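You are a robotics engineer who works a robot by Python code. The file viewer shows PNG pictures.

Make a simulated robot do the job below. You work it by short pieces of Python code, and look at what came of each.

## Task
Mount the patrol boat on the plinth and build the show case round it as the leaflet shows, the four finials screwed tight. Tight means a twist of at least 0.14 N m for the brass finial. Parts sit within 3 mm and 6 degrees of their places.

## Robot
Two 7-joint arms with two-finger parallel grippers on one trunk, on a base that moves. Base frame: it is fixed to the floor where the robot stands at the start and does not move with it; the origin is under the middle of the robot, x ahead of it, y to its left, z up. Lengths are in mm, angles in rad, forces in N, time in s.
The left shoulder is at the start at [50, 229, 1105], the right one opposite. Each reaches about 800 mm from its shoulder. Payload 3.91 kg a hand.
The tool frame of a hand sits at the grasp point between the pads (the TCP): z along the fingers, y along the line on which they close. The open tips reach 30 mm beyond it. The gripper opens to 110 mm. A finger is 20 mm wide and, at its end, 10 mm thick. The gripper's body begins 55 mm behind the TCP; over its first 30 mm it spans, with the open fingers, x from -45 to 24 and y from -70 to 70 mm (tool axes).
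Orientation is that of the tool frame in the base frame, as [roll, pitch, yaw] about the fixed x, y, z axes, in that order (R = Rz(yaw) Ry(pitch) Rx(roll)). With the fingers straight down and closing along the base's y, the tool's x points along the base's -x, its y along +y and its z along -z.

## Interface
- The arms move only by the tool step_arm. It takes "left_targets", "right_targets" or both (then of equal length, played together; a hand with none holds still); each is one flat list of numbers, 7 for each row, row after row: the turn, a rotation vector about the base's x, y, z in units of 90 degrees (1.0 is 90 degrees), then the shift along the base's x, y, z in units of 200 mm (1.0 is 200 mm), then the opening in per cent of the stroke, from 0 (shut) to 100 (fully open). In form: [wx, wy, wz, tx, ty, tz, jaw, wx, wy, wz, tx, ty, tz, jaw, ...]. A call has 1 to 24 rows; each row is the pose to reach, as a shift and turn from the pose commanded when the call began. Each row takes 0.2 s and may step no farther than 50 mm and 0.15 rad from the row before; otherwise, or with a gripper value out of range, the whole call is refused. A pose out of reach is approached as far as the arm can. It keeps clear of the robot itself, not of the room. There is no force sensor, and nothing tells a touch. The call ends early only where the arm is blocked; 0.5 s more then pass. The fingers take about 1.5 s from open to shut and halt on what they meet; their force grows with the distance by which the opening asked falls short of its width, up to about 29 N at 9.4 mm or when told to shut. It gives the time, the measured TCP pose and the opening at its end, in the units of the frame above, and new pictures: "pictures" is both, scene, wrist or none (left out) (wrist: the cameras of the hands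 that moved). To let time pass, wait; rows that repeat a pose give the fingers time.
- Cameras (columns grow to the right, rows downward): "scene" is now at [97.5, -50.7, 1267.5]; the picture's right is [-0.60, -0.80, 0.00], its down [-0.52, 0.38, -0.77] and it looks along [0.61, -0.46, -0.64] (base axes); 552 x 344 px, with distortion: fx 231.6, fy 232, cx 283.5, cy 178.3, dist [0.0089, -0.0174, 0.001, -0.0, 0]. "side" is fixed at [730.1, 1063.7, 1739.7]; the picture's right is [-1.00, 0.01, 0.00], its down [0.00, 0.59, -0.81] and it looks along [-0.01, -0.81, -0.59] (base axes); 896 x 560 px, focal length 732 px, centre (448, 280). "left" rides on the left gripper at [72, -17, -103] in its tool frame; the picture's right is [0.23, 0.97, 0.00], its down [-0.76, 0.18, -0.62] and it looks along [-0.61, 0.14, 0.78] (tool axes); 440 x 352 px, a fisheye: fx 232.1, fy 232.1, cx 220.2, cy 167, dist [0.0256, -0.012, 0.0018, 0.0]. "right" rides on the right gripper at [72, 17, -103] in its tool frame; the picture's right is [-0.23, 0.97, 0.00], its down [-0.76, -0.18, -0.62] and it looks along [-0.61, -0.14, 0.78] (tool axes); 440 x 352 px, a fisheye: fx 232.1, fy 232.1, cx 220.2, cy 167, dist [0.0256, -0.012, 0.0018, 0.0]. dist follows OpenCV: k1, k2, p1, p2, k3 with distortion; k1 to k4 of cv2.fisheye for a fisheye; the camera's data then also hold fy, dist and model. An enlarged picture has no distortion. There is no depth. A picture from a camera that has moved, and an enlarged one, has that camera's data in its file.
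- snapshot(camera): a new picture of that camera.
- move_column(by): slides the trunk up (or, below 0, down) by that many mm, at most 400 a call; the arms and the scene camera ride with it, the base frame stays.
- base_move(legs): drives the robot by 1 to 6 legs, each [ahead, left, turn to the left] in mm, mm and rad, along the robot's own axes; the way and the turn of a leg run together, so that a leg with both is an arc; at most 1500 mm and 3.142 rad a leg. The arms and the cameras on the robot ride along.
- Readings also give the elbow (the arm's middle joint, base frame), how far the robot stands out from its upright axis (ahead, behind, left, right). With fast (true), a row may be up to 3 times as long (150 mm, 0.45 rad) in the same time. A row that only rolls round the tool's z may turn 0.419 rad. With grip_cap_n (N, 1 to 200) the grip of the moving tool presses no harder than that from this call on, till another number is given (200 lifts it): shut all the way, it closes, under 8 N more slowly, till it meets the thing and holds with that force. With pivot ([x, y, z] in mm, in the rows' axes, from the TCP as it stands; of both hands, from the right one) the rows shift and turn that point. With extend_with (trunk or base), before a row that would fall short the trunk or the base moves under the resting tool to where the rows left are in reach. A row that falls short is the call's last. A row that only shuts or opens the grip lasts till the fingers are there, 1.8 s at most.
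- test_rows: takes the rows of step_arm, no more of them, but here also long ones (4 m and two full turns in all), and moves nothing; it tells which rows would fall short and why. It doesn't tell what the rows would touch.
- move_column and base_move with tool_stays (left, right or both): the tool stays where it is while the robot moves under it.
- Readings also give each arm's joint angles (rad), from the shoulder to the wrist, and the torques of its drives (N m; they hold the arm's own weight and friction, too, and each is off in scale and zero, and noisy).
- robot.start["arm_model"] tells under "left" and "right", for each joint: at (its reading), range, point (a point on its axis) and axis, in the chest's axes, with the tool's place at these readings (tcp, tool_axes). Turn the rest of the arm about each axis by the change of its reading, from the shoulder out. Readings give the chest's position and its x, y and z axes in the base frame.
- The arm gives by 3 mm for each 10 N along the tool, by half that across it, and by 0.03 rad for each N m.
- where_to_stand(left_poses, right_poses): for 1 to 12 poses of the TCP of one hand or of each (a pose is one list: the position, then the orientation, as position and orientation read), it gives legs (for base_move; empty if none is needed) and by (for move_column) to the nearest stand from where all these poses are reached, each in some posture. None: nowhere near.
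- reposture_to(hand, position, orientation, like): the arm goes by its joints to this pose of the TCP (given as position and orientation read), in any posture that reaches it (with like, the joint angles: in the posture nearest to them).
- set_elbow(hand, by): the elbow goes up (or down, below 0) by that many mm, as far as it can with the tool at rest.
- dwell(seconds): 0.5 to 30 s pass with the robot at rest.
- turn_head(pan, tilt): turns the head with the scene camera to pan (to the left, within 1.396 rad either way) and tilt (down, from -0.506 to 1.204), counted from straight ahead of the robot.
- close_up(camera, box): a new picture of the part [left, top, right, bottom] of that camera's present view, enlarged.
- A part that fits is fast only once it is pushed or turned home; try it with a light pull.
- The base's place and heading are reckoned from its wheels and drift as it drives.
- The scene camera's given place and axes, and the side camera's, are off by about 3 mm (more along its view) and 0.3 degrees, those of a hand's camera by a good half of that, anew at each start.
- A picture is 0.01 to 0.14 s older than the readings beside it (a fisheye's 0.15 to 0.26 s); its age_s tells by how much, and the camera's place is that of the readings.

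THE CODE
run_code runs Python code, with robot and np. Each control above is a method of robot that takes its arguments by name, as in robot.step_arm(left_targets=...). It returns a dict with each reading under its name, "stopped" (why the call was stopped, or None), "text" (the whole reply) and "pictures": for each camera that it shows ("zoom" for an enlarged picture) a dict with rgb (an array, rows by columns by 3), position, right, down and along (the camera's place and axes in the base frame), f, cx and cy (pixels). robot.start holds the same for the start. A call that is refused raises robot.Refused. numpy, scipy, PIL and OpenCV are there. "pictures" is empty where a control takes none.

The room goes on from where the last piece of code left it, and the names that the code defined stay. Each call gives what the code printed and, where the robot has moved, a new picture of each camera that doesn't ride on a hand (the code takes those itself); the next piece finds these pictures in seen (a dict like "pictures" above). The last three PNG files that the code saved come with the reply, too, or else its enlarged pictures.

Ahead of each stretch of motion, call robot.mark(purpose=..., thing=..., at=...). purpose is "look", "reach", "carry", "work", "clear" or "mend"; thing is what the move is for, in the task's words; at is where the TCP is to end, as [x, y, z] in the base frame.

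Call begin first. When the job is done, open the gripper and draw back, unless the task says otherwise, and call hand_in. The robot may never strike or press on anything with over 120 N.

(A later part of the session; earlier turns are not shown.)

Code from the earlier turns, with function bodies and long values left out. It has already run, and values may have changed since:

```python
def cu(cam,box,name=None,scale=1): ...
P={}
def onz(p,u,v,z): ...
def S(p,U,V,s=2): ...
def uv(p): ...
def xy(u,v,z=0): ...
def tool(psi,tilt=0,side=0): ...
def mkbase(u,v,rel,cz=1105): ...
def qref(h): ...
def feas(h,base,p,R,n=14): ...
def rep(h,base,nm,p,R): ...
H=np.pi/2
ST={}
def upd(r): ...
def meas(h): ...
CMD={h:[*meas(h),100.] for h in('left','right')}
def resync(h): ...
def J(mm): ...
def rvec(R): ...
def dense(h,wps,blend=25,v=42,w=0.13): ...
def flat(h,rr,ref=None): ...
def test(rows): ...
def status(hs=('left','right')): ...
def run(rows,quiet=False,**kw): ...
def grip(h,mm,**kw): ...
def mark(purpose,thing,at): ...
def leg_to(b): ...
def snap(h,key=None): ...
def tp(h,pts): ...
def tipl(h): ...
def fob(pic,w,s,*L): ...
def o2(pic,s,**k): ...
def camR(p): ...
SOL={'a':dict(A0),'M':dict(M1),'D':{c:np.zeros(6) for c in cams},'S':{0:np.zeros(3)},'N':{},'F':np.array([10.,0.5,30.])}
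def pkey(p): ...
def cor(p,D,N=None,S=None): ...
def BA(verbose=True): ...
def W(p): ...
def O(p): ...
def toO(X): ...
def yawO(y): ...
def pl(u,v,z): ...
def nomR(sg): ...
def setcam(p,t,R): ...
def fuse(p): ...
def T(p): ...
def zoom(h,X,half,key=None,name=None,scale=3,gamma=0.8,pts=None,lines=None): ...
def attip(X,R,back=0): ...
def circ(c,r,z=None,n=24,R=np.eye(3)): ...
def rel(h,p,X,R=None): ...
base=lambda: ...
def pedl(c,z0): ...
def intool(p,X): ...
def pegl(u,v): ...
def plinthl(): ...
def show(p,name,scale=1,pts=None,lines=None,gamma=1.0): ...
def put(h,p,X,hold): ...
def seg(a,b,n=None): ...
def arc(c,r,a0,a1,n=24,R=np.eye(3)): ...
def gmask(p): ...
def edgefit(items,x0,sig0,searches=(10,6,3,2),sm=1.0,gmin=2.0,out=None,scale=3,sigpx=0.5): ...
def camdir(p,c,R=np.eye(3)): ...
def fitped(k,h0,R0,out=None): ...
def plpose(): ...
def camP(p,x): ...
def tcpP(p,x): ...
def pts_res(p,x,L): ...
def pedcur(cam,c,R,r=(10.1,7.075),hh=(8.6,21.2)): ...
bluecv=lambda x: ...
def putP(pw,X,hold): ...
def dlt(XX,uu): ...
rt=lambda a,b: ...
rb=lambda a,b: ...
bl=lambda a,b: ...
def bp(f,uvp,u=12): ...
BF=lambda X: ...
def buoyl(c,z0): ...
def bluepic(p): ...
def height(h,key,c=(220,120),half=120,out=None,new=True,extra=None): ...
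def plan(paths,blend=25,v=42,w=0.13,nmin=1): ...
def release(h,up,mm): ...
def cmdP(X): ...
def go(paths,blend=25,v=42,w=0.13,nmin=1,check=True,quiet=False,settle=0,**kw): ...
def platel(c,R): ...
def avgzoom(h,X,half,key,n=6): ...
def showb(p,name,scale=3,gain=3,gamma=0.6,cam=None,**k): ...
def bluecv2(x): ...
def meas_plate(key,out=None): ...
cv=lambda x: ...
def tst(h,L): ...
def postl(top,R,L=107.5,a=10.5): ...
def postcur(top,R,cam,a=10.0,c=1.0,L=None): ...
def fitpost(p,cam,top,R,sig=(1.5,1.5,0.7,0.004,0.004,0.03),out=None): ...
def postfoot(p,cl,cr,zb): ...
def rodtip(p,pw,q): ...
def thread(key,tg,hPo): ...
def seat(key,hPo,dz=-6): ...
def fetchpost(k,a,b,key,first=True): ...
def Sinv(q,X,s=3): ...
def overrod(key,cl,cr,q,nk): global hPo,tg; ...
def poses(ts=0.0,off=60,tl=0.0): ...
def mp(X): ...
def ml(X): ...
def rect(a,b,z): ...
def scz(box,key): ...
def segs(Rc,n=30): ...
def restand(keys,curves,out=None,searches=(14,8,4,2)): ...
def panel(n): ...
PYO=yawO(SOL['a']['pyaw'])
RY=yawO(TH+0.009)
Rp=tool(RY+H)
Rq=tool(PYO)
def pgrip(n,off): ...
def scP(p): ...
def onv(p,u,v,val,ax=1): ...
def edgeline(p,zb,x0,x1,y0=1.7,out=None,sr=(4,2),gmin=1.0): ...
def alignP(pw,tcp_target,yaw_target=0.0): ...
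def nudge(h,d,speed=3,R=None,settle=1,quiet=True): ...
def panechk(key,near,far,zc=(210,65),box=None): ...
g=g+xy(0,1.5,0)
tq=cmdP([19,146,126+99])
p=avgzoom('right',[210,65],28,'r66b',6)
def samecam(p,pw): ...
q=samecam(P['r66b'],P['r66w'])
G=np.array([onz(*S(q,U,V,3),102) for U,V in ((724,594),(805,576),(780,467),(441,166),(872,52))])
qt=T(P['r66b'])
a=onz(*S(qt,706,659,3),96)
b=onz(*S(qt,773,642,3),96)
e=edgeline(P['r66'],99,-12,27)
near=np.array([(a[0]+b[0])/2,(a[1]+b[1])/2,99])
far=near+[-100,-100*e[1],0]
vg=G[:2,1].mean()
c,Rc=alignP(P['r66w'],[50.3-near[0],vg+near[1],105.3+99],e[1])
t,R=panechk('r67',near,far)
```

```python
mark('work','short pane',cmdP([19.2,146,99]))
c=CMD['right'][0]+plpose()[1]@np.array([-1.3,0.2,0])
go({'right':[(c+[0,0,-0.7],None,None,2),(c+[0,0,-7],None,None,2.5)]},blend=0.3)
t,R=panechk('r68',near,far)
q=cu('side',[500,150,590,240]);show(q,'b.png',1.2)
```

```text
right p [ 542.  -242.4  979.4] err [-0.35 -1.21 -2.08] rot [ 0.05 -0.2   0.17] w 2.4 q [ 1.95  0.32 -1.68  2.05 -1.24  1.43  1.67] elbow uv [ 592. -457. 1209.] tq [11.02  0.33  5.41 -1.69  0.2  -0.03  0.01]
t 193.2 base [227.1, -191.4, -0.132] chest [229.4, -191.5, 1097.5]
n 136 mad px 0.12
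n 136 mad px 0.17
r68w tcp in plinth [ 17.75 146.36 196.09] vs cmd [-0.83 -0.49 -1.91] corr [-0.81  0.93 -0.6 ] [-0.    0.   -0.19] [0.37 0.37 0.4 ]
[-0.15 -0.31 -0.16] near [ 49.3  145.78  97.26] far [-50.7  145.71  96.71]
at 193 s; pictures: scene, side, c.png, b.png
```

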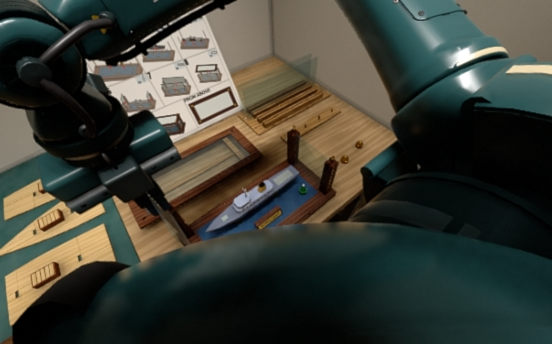

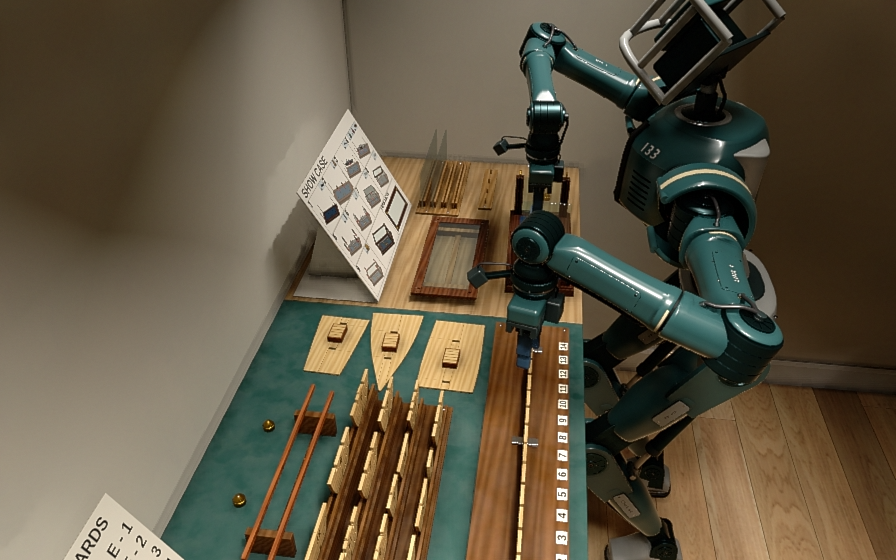

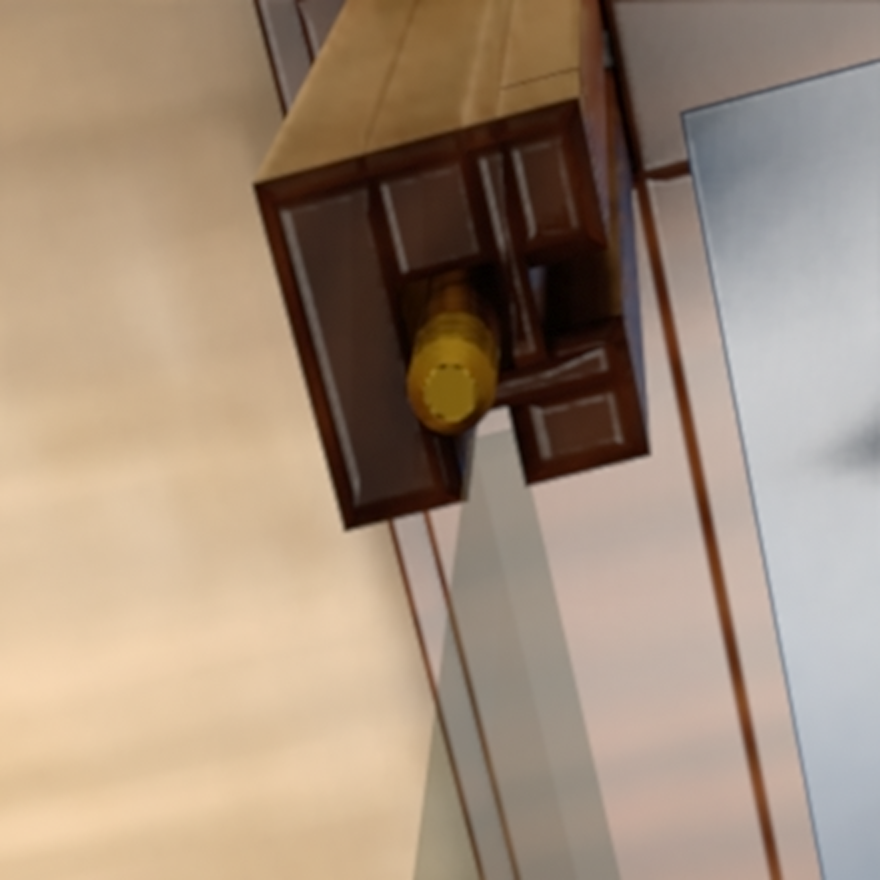

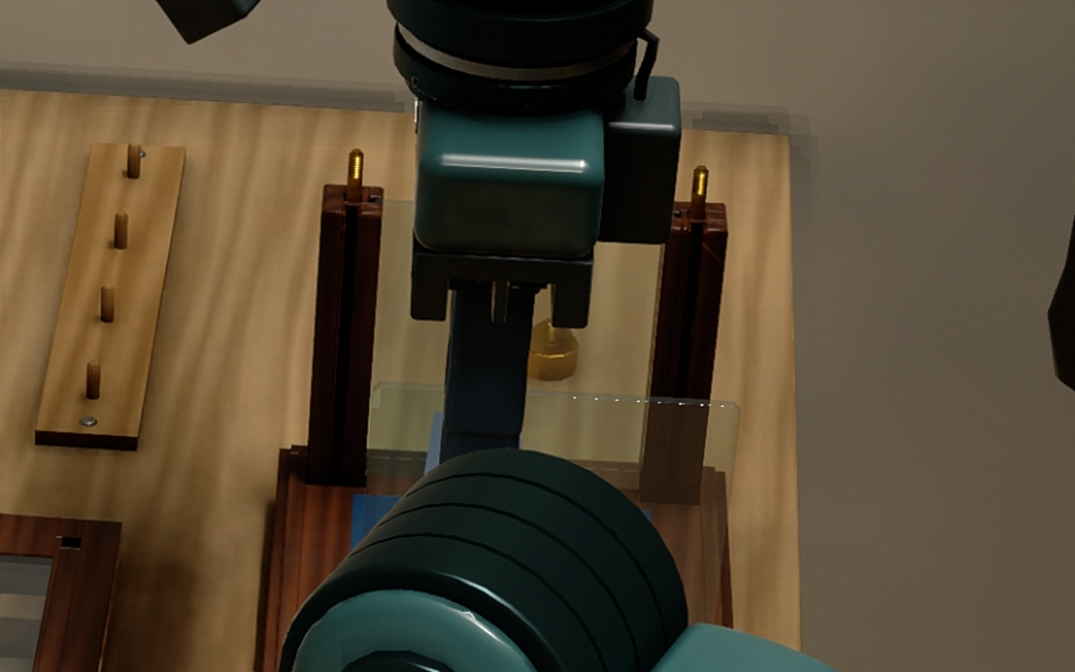

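```python
c=CMD['right'][0]+plpose()[1]@np.array([0.5,0.3,0])
go({'right':[(c+[0,0,-20],None,None,12),(c+[0,0,-92],None,None,20),(c+[0,0,-97],None,None,4),(c+[0,0,-102],None,None,2.5)]},blend=1)
t,R=height('right','r69w');print('near',t+R@near,'far',t+R@far)
p=avgzoom('right',[210,90],60,'r69',2);showb(p,'a.png',2,gain=1.2)
```

```text
right p [ 542.9 -242.   882.4] err [ 0.02 -1.05  2.92] rot [-0.08  0.22  0.12] w 2.4 q [ 1.79  0.27 -1.86  2.06 -1.49  1.28  1.72] elbow uv [ 606. -445. 1162.] tq [ 9.11 -1.29  3.44  1.03  0.16 -0.68  0.17]
t 195.7 base [227.1, -191.4, -0.132] chest [228.3, -192.3, 1099.8]
n 91 mad px 0.05
n 89 mad px 0.16
r69w tcp in plinth [ 18.97 146.66  98.76] vs cmd [-0.11 -0.49  2.76] corr [-0.52 -0.   -1.02] [ 0.09 -0.   -0.11] [0.19 0.2  0.34]
near [ 49.93 145.91  -0.26] far [-50.07 145.65  -0.2 ]
at 196 s; pictures: scene, side, a.png
```

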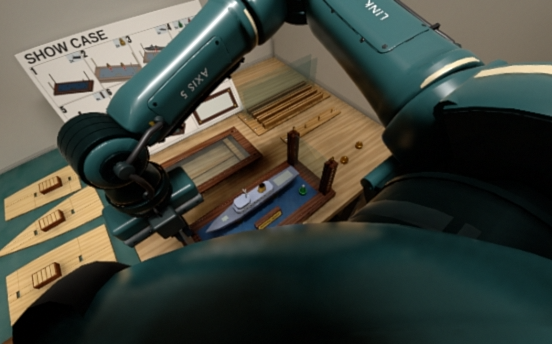

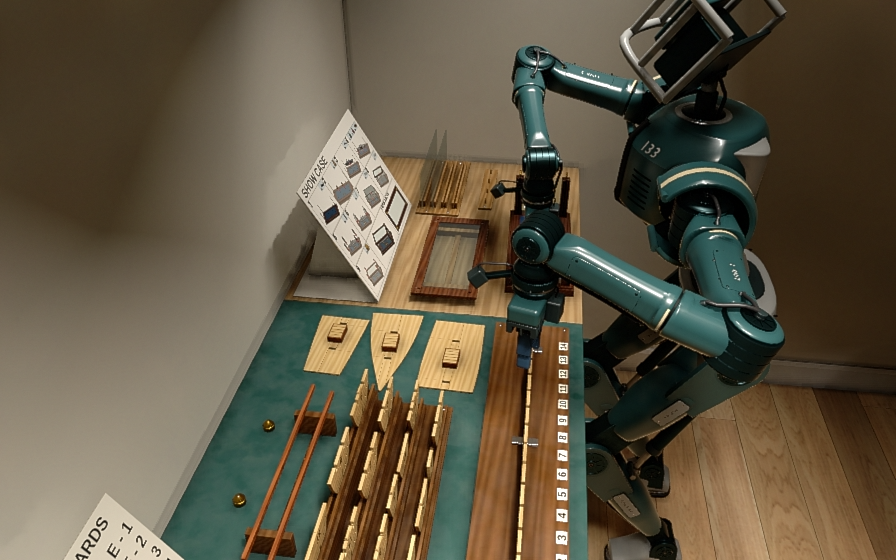

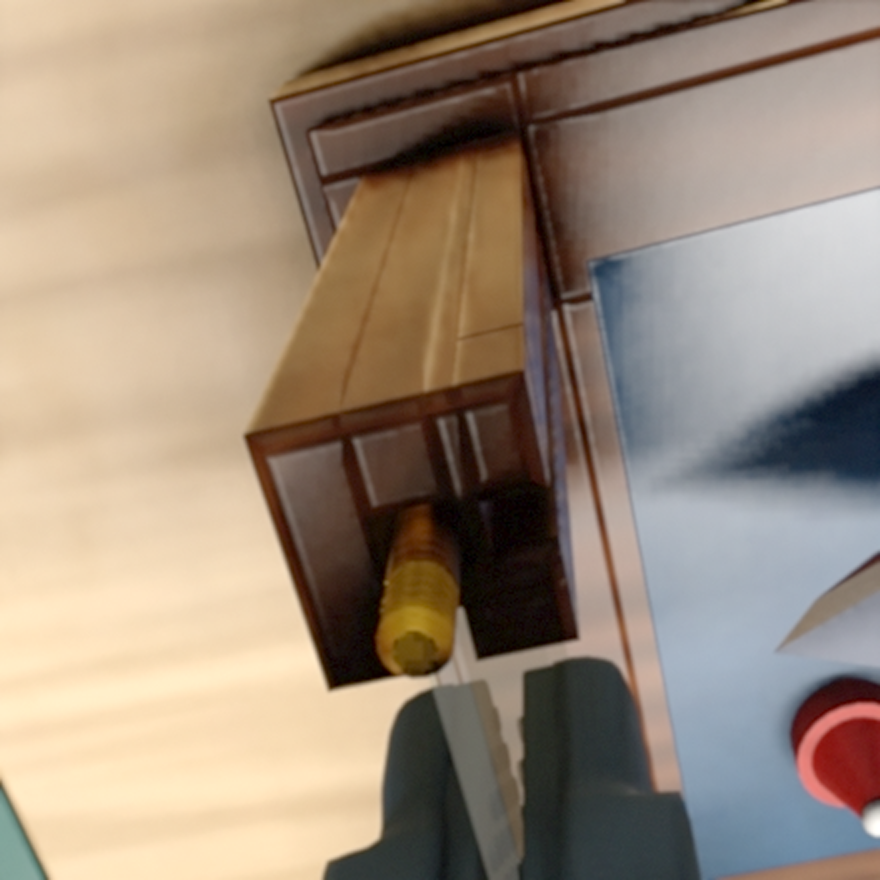

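```python
mark('clear','short pane',CMD['right'][0]+[0,0,70]);release('right',3.5,13)
c=CMD['right'][0];g=xy(842.8,-540,859)
mark('reach','long pane',g)
go({'right':[(c+[0,0,74],None,J(14)),(g+xy(-50,50,92),Rp,J(15)),(g+[0,0,70],Rp,J(15)),(g+[0,0,50],Rp,J(15))]},blend=25,settle=1)
p=avgzoom('right',[220,100],100,'r70',3);showb(p,'a.png',3,gain=1.0,gamma=0.8,cam=T(p),lines=[[[78,0,40],[-70,0,40]],[[78,0,40],[78,0,142]]])
```

```text
right p [ 755.1 -657.8  907.9] err [-0.83 -1.69 -1.1 ] rot [-0.09 -0.2  -0.1 ] w 14.7 q [ 1.68  0.77 -1.8   0.98 -1.42  1.48 -1.37] elbow uv [ 545. -583. 1122.] tq [15.44 -1.8   5.09 -0.37  0.06 -0.11  0.15]
t 200.9 base [227.1, -191.4, -0.132] chest [228.6, -192.2, 1099.3]
at 201 s; pictures: scene, side, a.png
```

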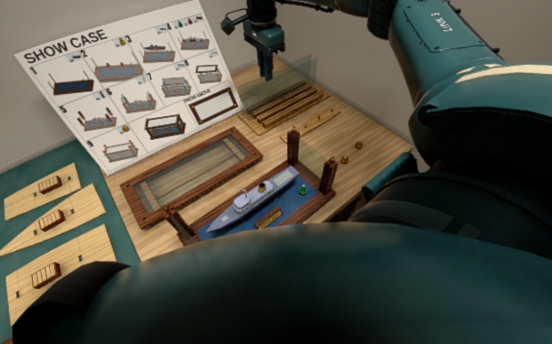

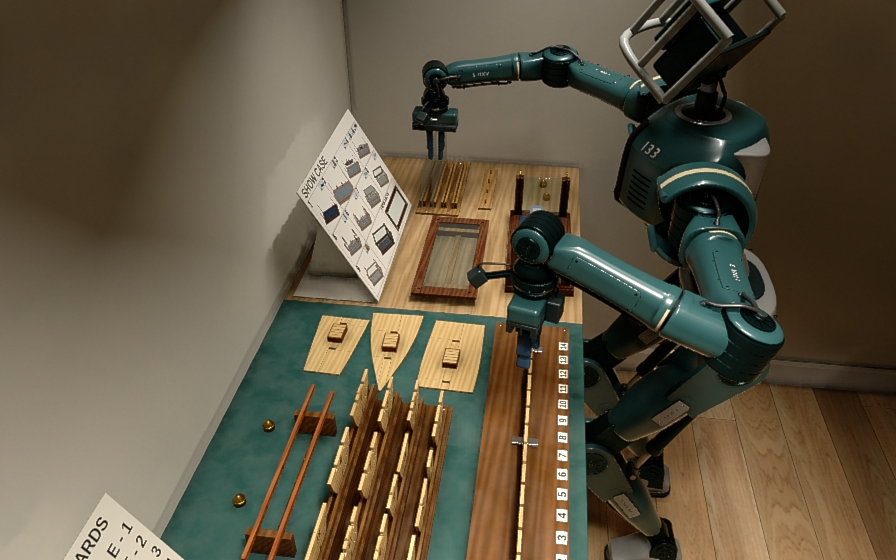

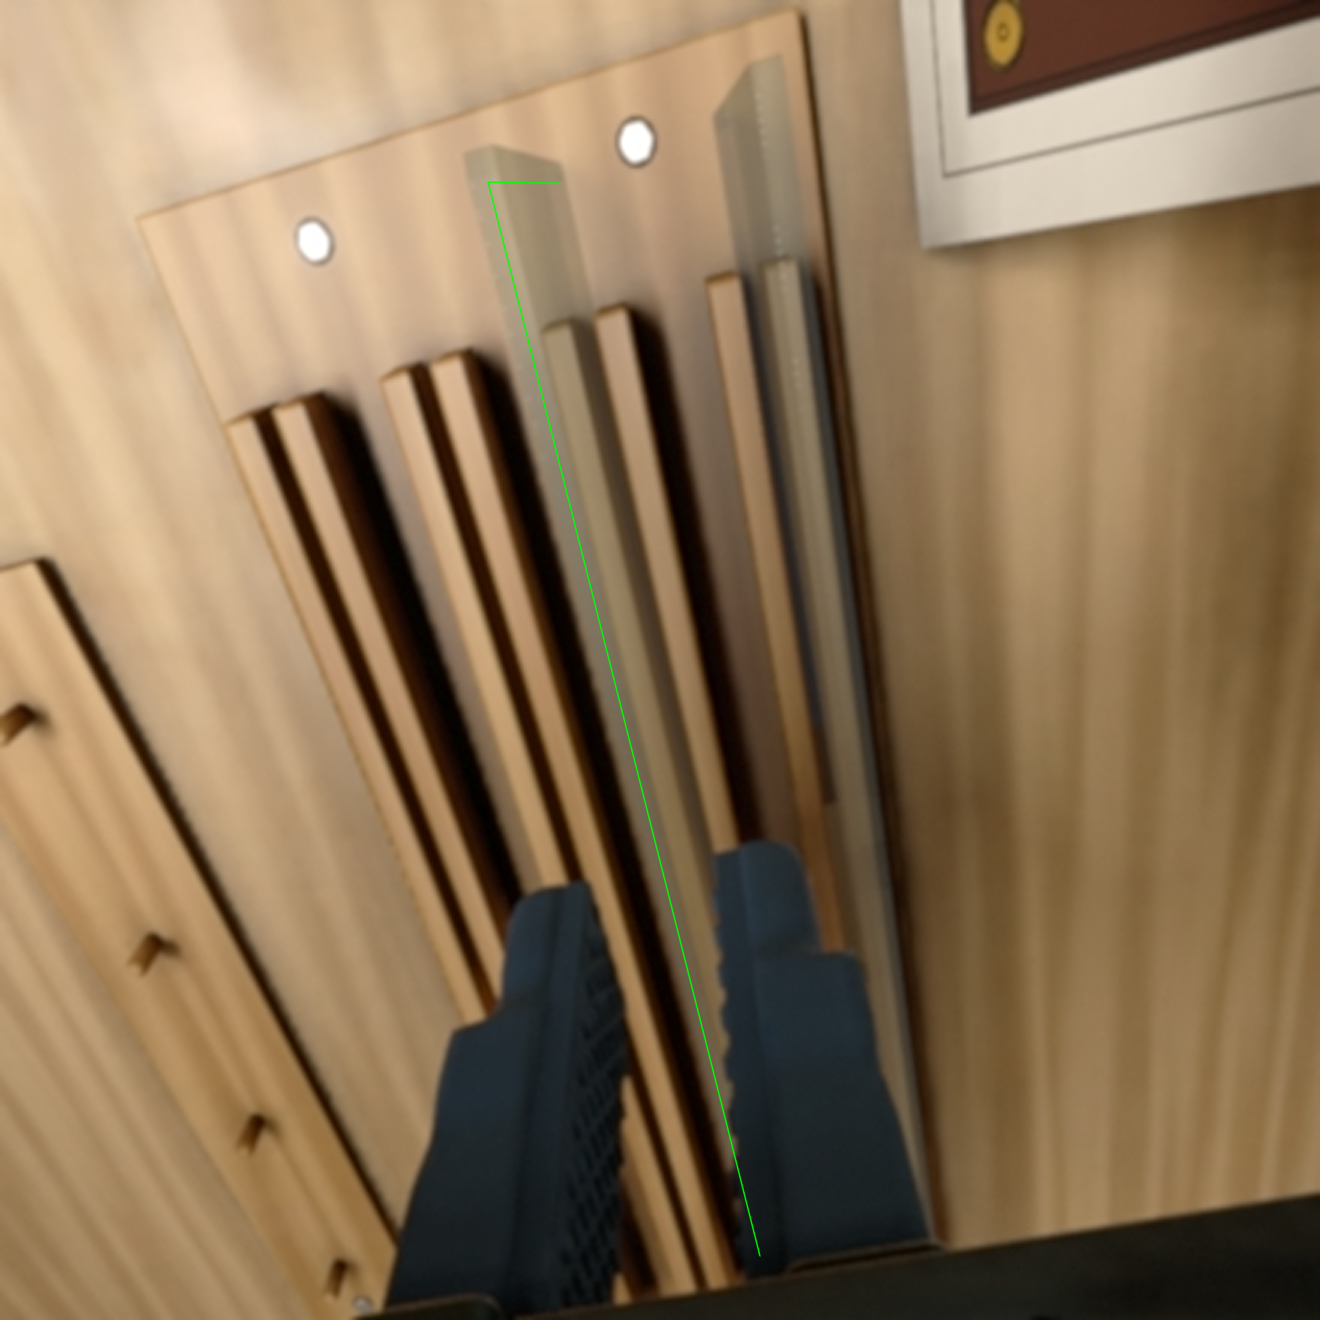

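```python
q=O(P['r70']);print(uv(onz(*S(q,478,150,3),867)),uv(onz(*S(q,766,58,3),867)))
g=g+xy(0,2.5,0)
go({'right':[(g,None,J(11),20)]},quiet=True);grip('right',0)
assert 0.5<ST['right_width']<5
p=avgzoom('right',[200,70],70,'r71',3);showb(p,'a.png',2,gain=1.0,gamma=0.8)
mark('carry','long pane',cmdP([56,62,93]))
go({'right':[(g+[0,0,34],None,None,14)]})
p=avgzoom('right',[200,70],70,'r72',3);showb(p,'b.png',2,gain=1.0,gamma=0.8)
scz([235,45,335,145],'sc10');show(W(P['sc10']),'c.png',2,gamma=0.7)
```

```text
[ 842.06 -460.82  867.  ] [ 869.83 -460.45  867.  ]
right p [ 756.8 -655.4  858. ] err [ 0.51 -1.76 -1.  ] rot [-0.09 -0.2  -0.1 ] w 2.6 q [ 1.59  0.76 -1.8   0.97 -1.43  1.39 -1.37] elbow uv [ 550. -583. 1099.] tq [15.84 -1.31  4.94 -0.53  0.08 -0.02  0.1 ]
t 202.7 base [227.1, -191.4, -0.132] chest [228.6, -192.2, 1099.3]
right p [ 755.3 -653.7  892.1] err [-0.99 -0.06 -0.9 ] rot [ 0.05 -0.04 -0.1 ] w 2.4 q [ 1.65  0.77 -1.79  0.99 -1.43  1.46 -1.36] elbow uv [ 547. -582. 1112.] tq [16.57 -0.86  5.31 -0.17  0.04  0.05  0.06]
t 204.0 base [227.1, -191.4, -0.132] chest [228.7, -192.2, 1099.3]
at 204 s; pictures: scene, side, a.png, b.png, c.png
```

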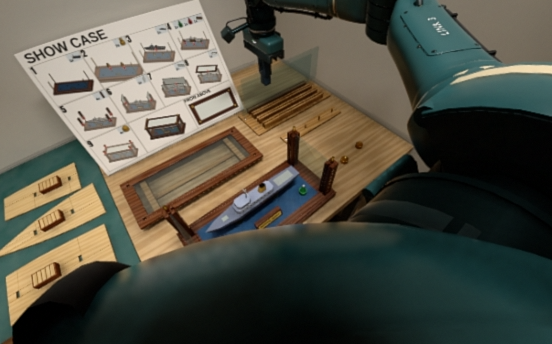

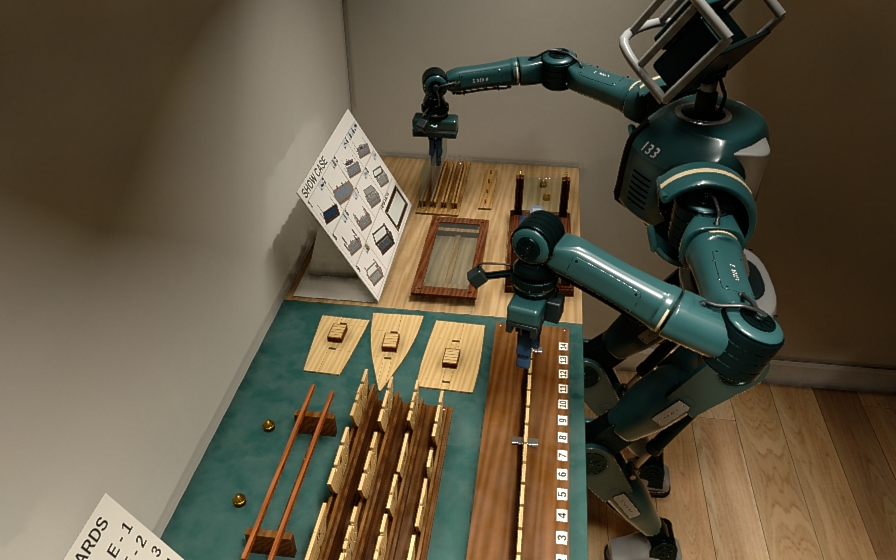

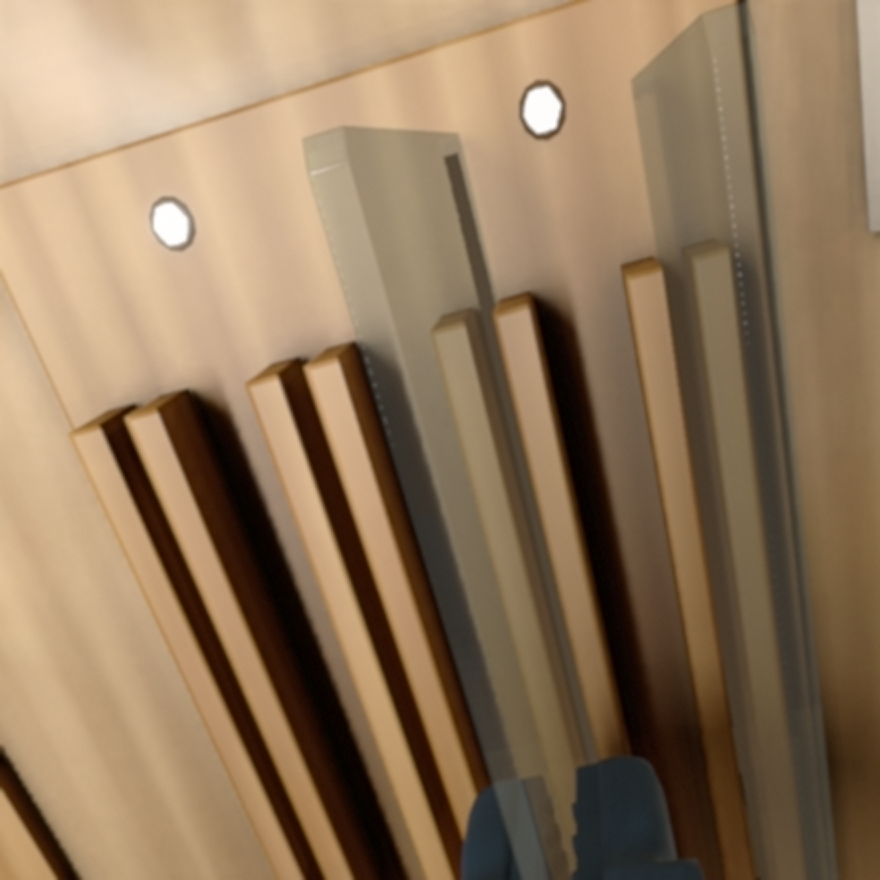

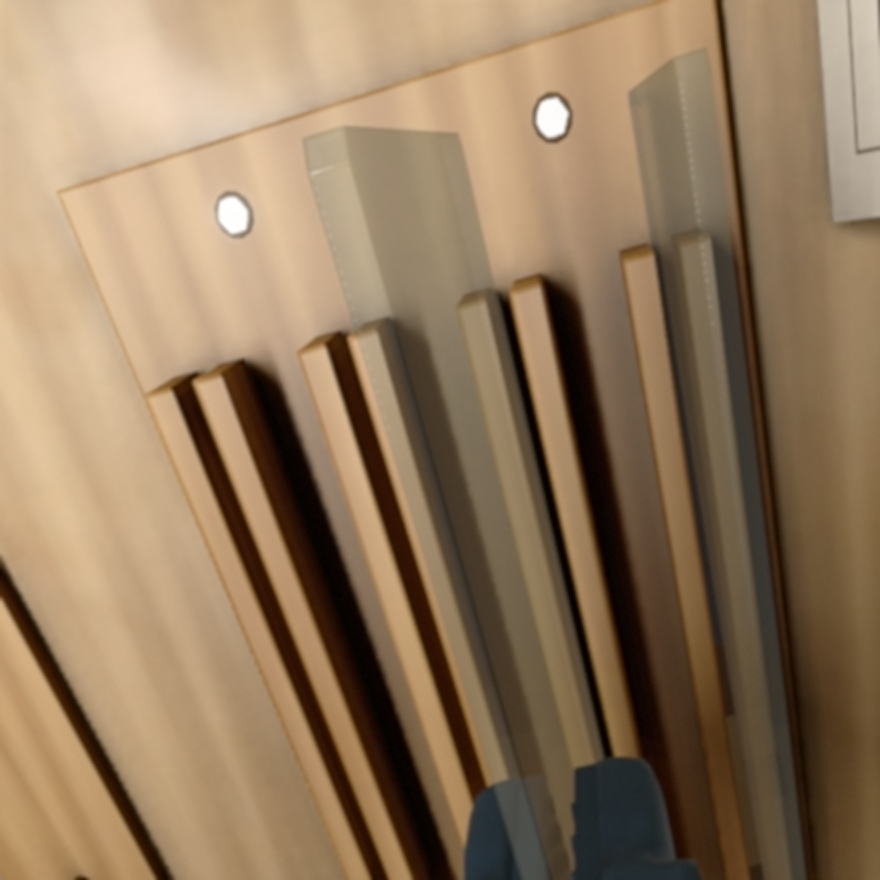

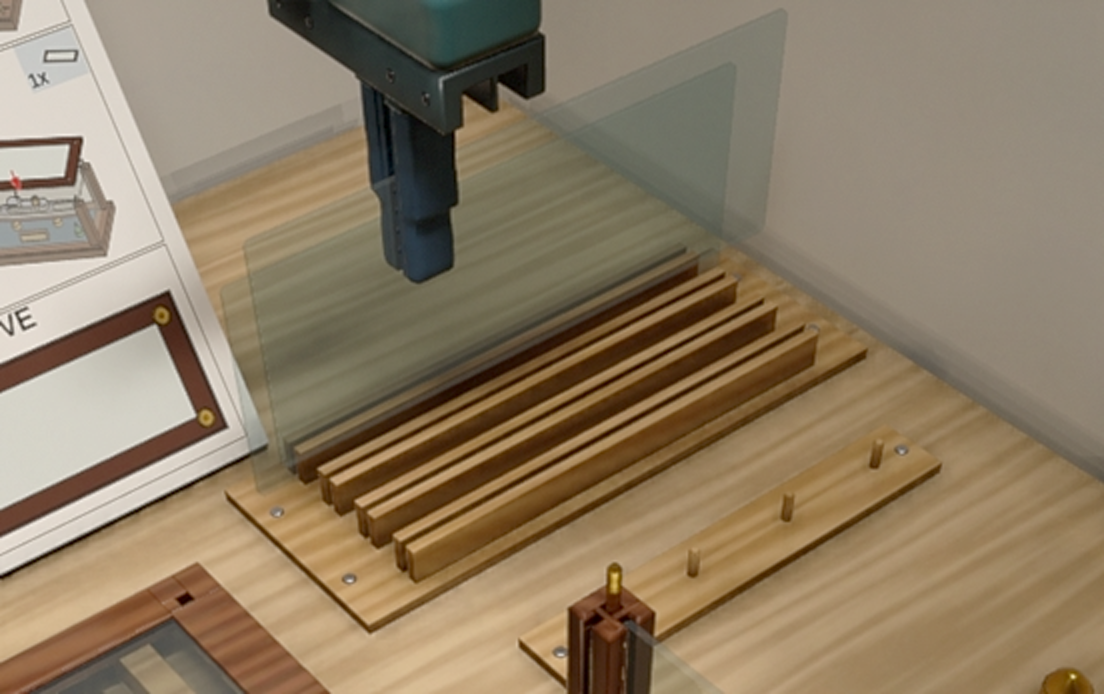

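```python
qt=T(P['r72']);a=onz(*S(qt,457,133,2),89);print(a,onz(*S(qt,345,126,2),-8),onz(*S(qt,304,140,2),-8))
xn=a[0];RL=tool(PYO+H)
tq=cmdP([56,140-xn,127+92]);c=CMD['right'][0]
go({'right':[(c+xy(-45,15,70),None,None),(c+xy(-110,90,122),RL,None),(tq+xy(0,0,14),RL,None),(tq,RL,None)]},blend=35,v=38,settle=1)
p=avgzoom('right',[205,75],75,'r73',3);showb(p,'a.png',3,gain=1.2)
p=avgzoom('right',[195,28],28,'r73b',6);showb(p,'b.png',3,gain=1.0,gamma=0.8)
height('right','r73w',out='c.png')
```

```text
[77.94  1.37 89.  ] [78.09  1.45 -8.  ] [78.02 -1.56 -8.  ]
right p [ 571.1 -331.  1002. ] err [ 0.94 -1.4  -0.49] rot [ 0.04  0.38 -0.11] w 2.4 q [ 1.93  0.6  -1.65  2.06 -1.24  1.55 -0.15] elbow uv [ 560. -538. 1193.] tq [11.94 -0.58  5.95 -1.54  0.06  0.    0.05]
t 207.2 base [227.1, -191.4, -0.132] chest [230.3, -192.2, 1098.7]
n 141 mad px 0.11
n 142 mad px 0.12
r73w tcp in plinth [ 55.75  61.86 219.14] vs cmd [-0.25 -0.2   0.14] corr [-1.11  0.81  0.16] [ 0.12  0.01 -0.  ] [0.42 0.42 0.44]
at 207 s; pictures: scene, side, a.png, b.png, c.png
```

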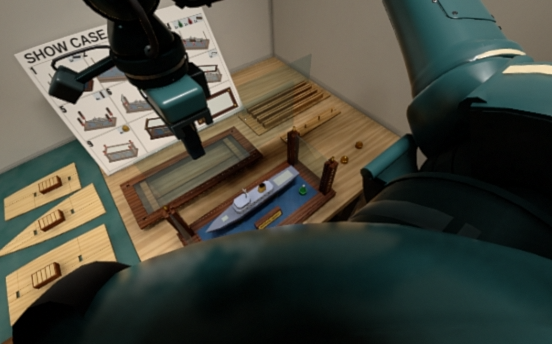

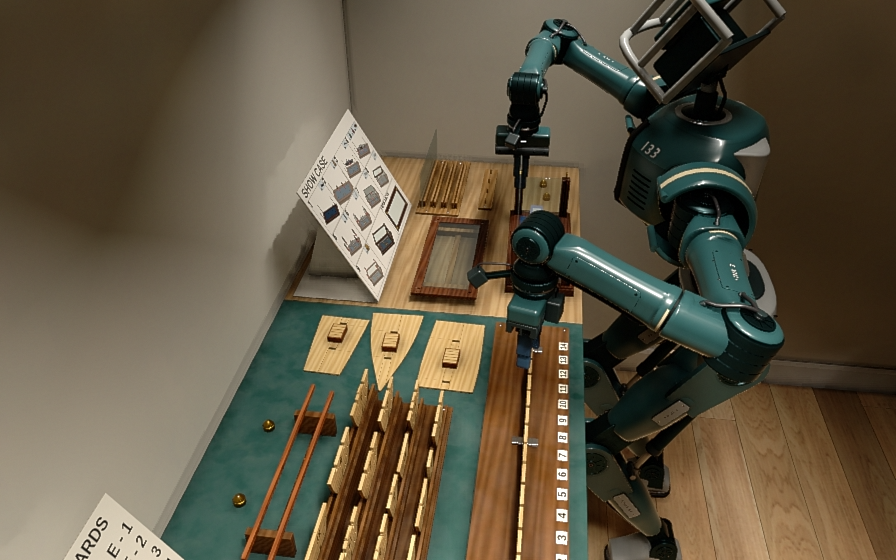

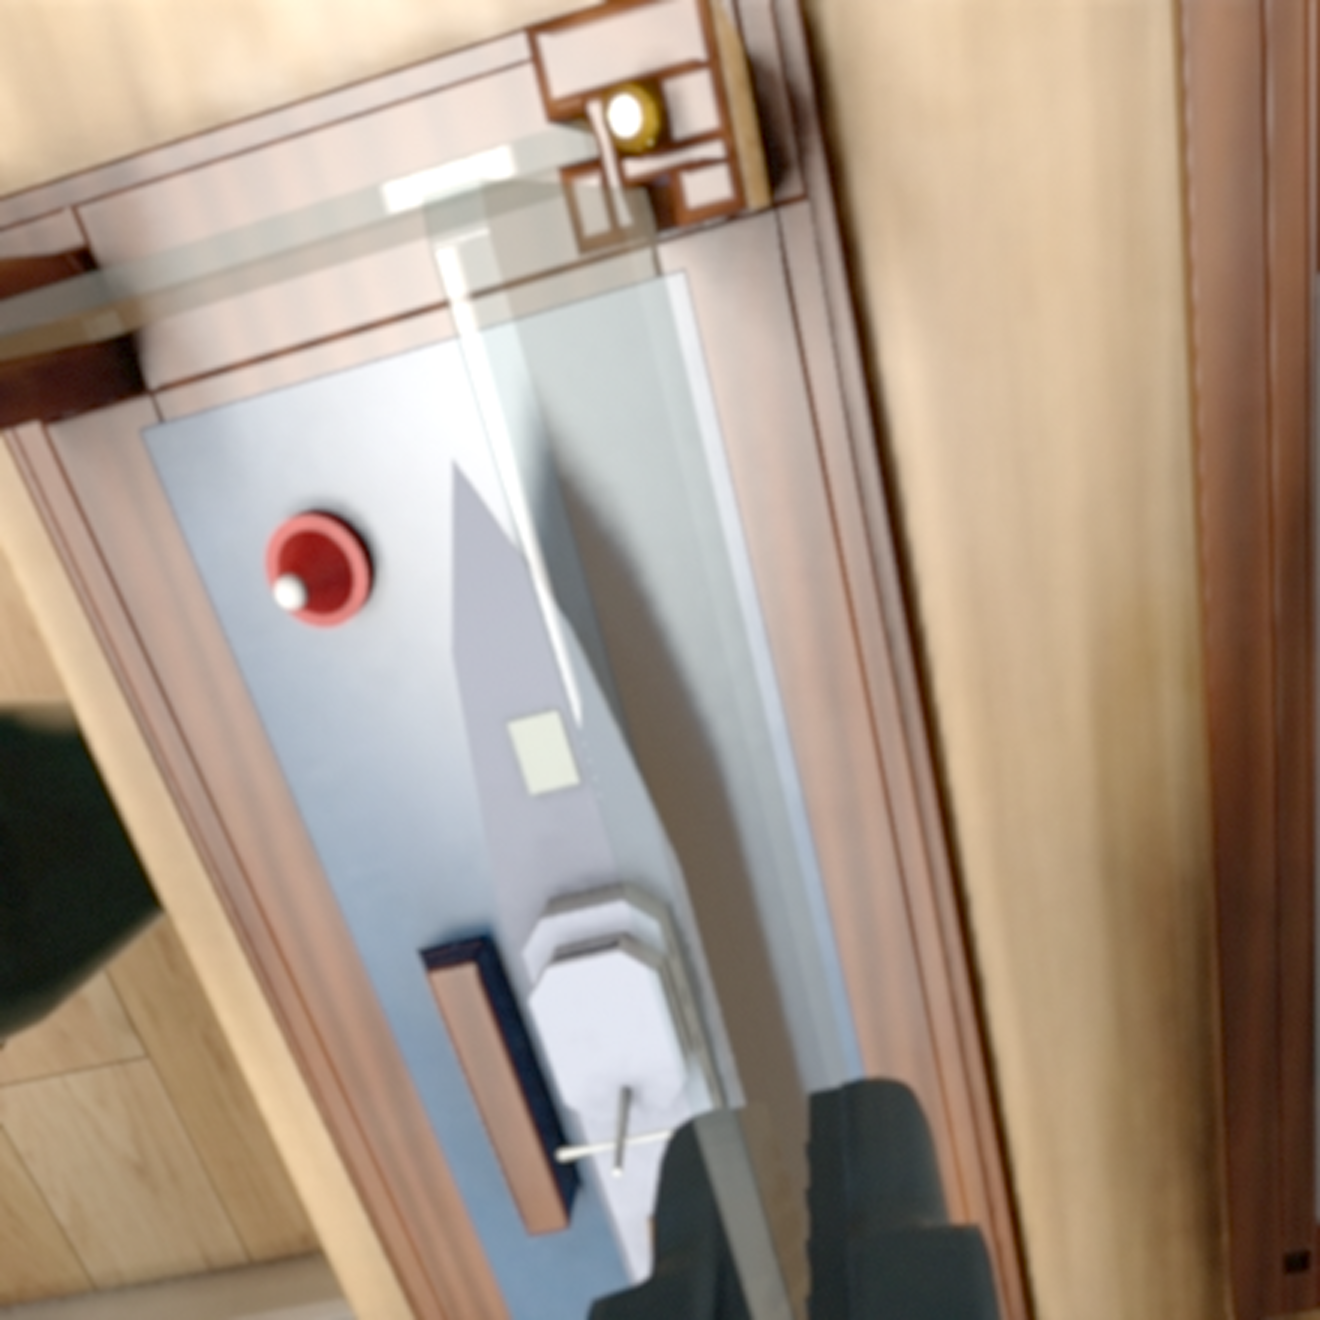

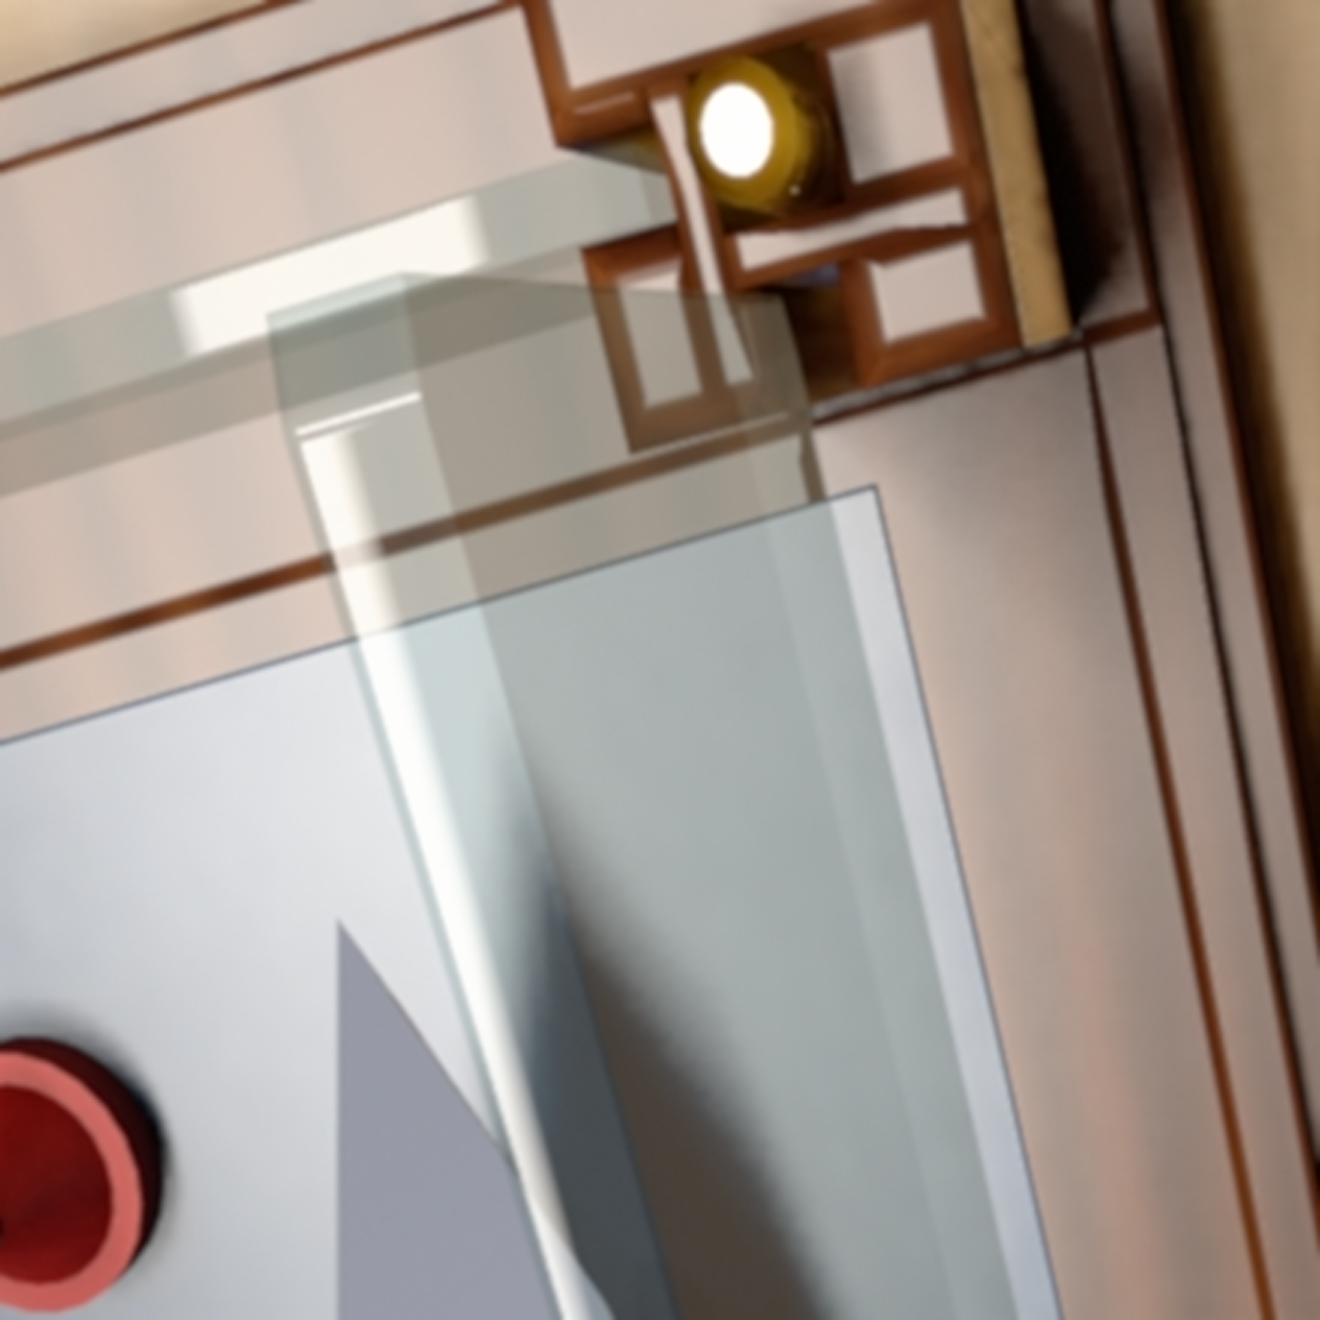

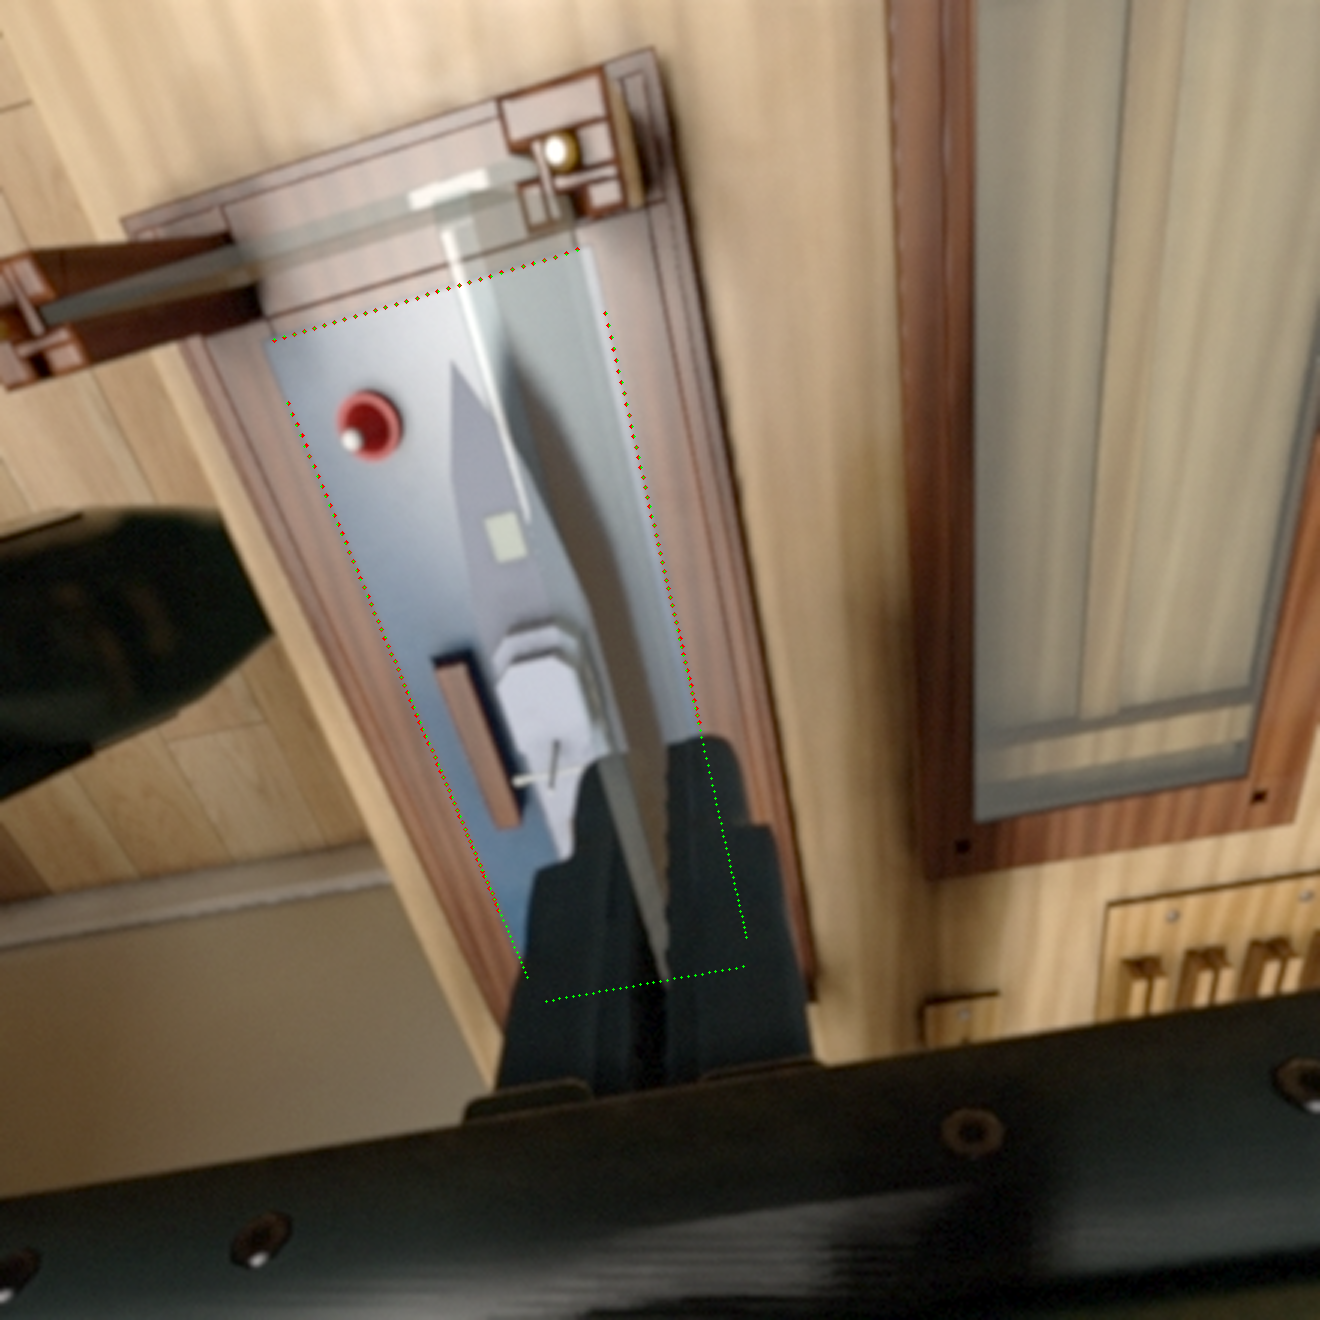

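```python
q=samecam(P['r73b'],P['r73w']);G=np.array([onz(*S(q,U,V,3),102) for U,V in ((838,262),(865,385),(632,455),(1022,345),(583,250))]);print(G)
qt=T(P['r73b']);a=onz(*S(qt,780,295,3),89);print(a)
e=edgeline(P['r73'],92,-20,70,y0=1.5)
near=np.array([a[0],e[0]+e[1]*a[0]-1.45,92]);far=near+[-280,-280*e[1],0]
t,R=tcpP(P['r73w'],P['r73w']['x']);print(np.degrees(rvec(R@tool(H).T)),t+R@near,t+R@far)
scz([275,105,315,145],'sc11');qs=scP(P['sc11'])
L=[np.array([t+R@(far+[40,s,0]),t+R@(far+[0,s,0]),t+R@(far+[0,s,-40])]) for s in(1.45,-1.45)]+[rect(10,10,102)+[56,-146,0]]
show(qs,'a.png',3,gamma=0.7,lines=L);show(qs,'b.png',3,gamma=0.7)
```

```text
[[ 57.73 141.2  102.  ]
 [ 57.72 136.43 102.  ]
 [ 45.82 136.41 102.  ]
 [ 65.54 136.18 102.  ]
 [ 45.98 144.4  102.  ]]
[78.02  1.68 89.  ]
n 40 mad px 0.02
edge y0 1.53 slope -0.05 deg [0.04 0.  ]
[ 0.09  0.37 -0.09] [ 55.29 140.03 127.27] [  55.12 -139.97  126.81]
at 207 s; pictures: a.png, b.png
```

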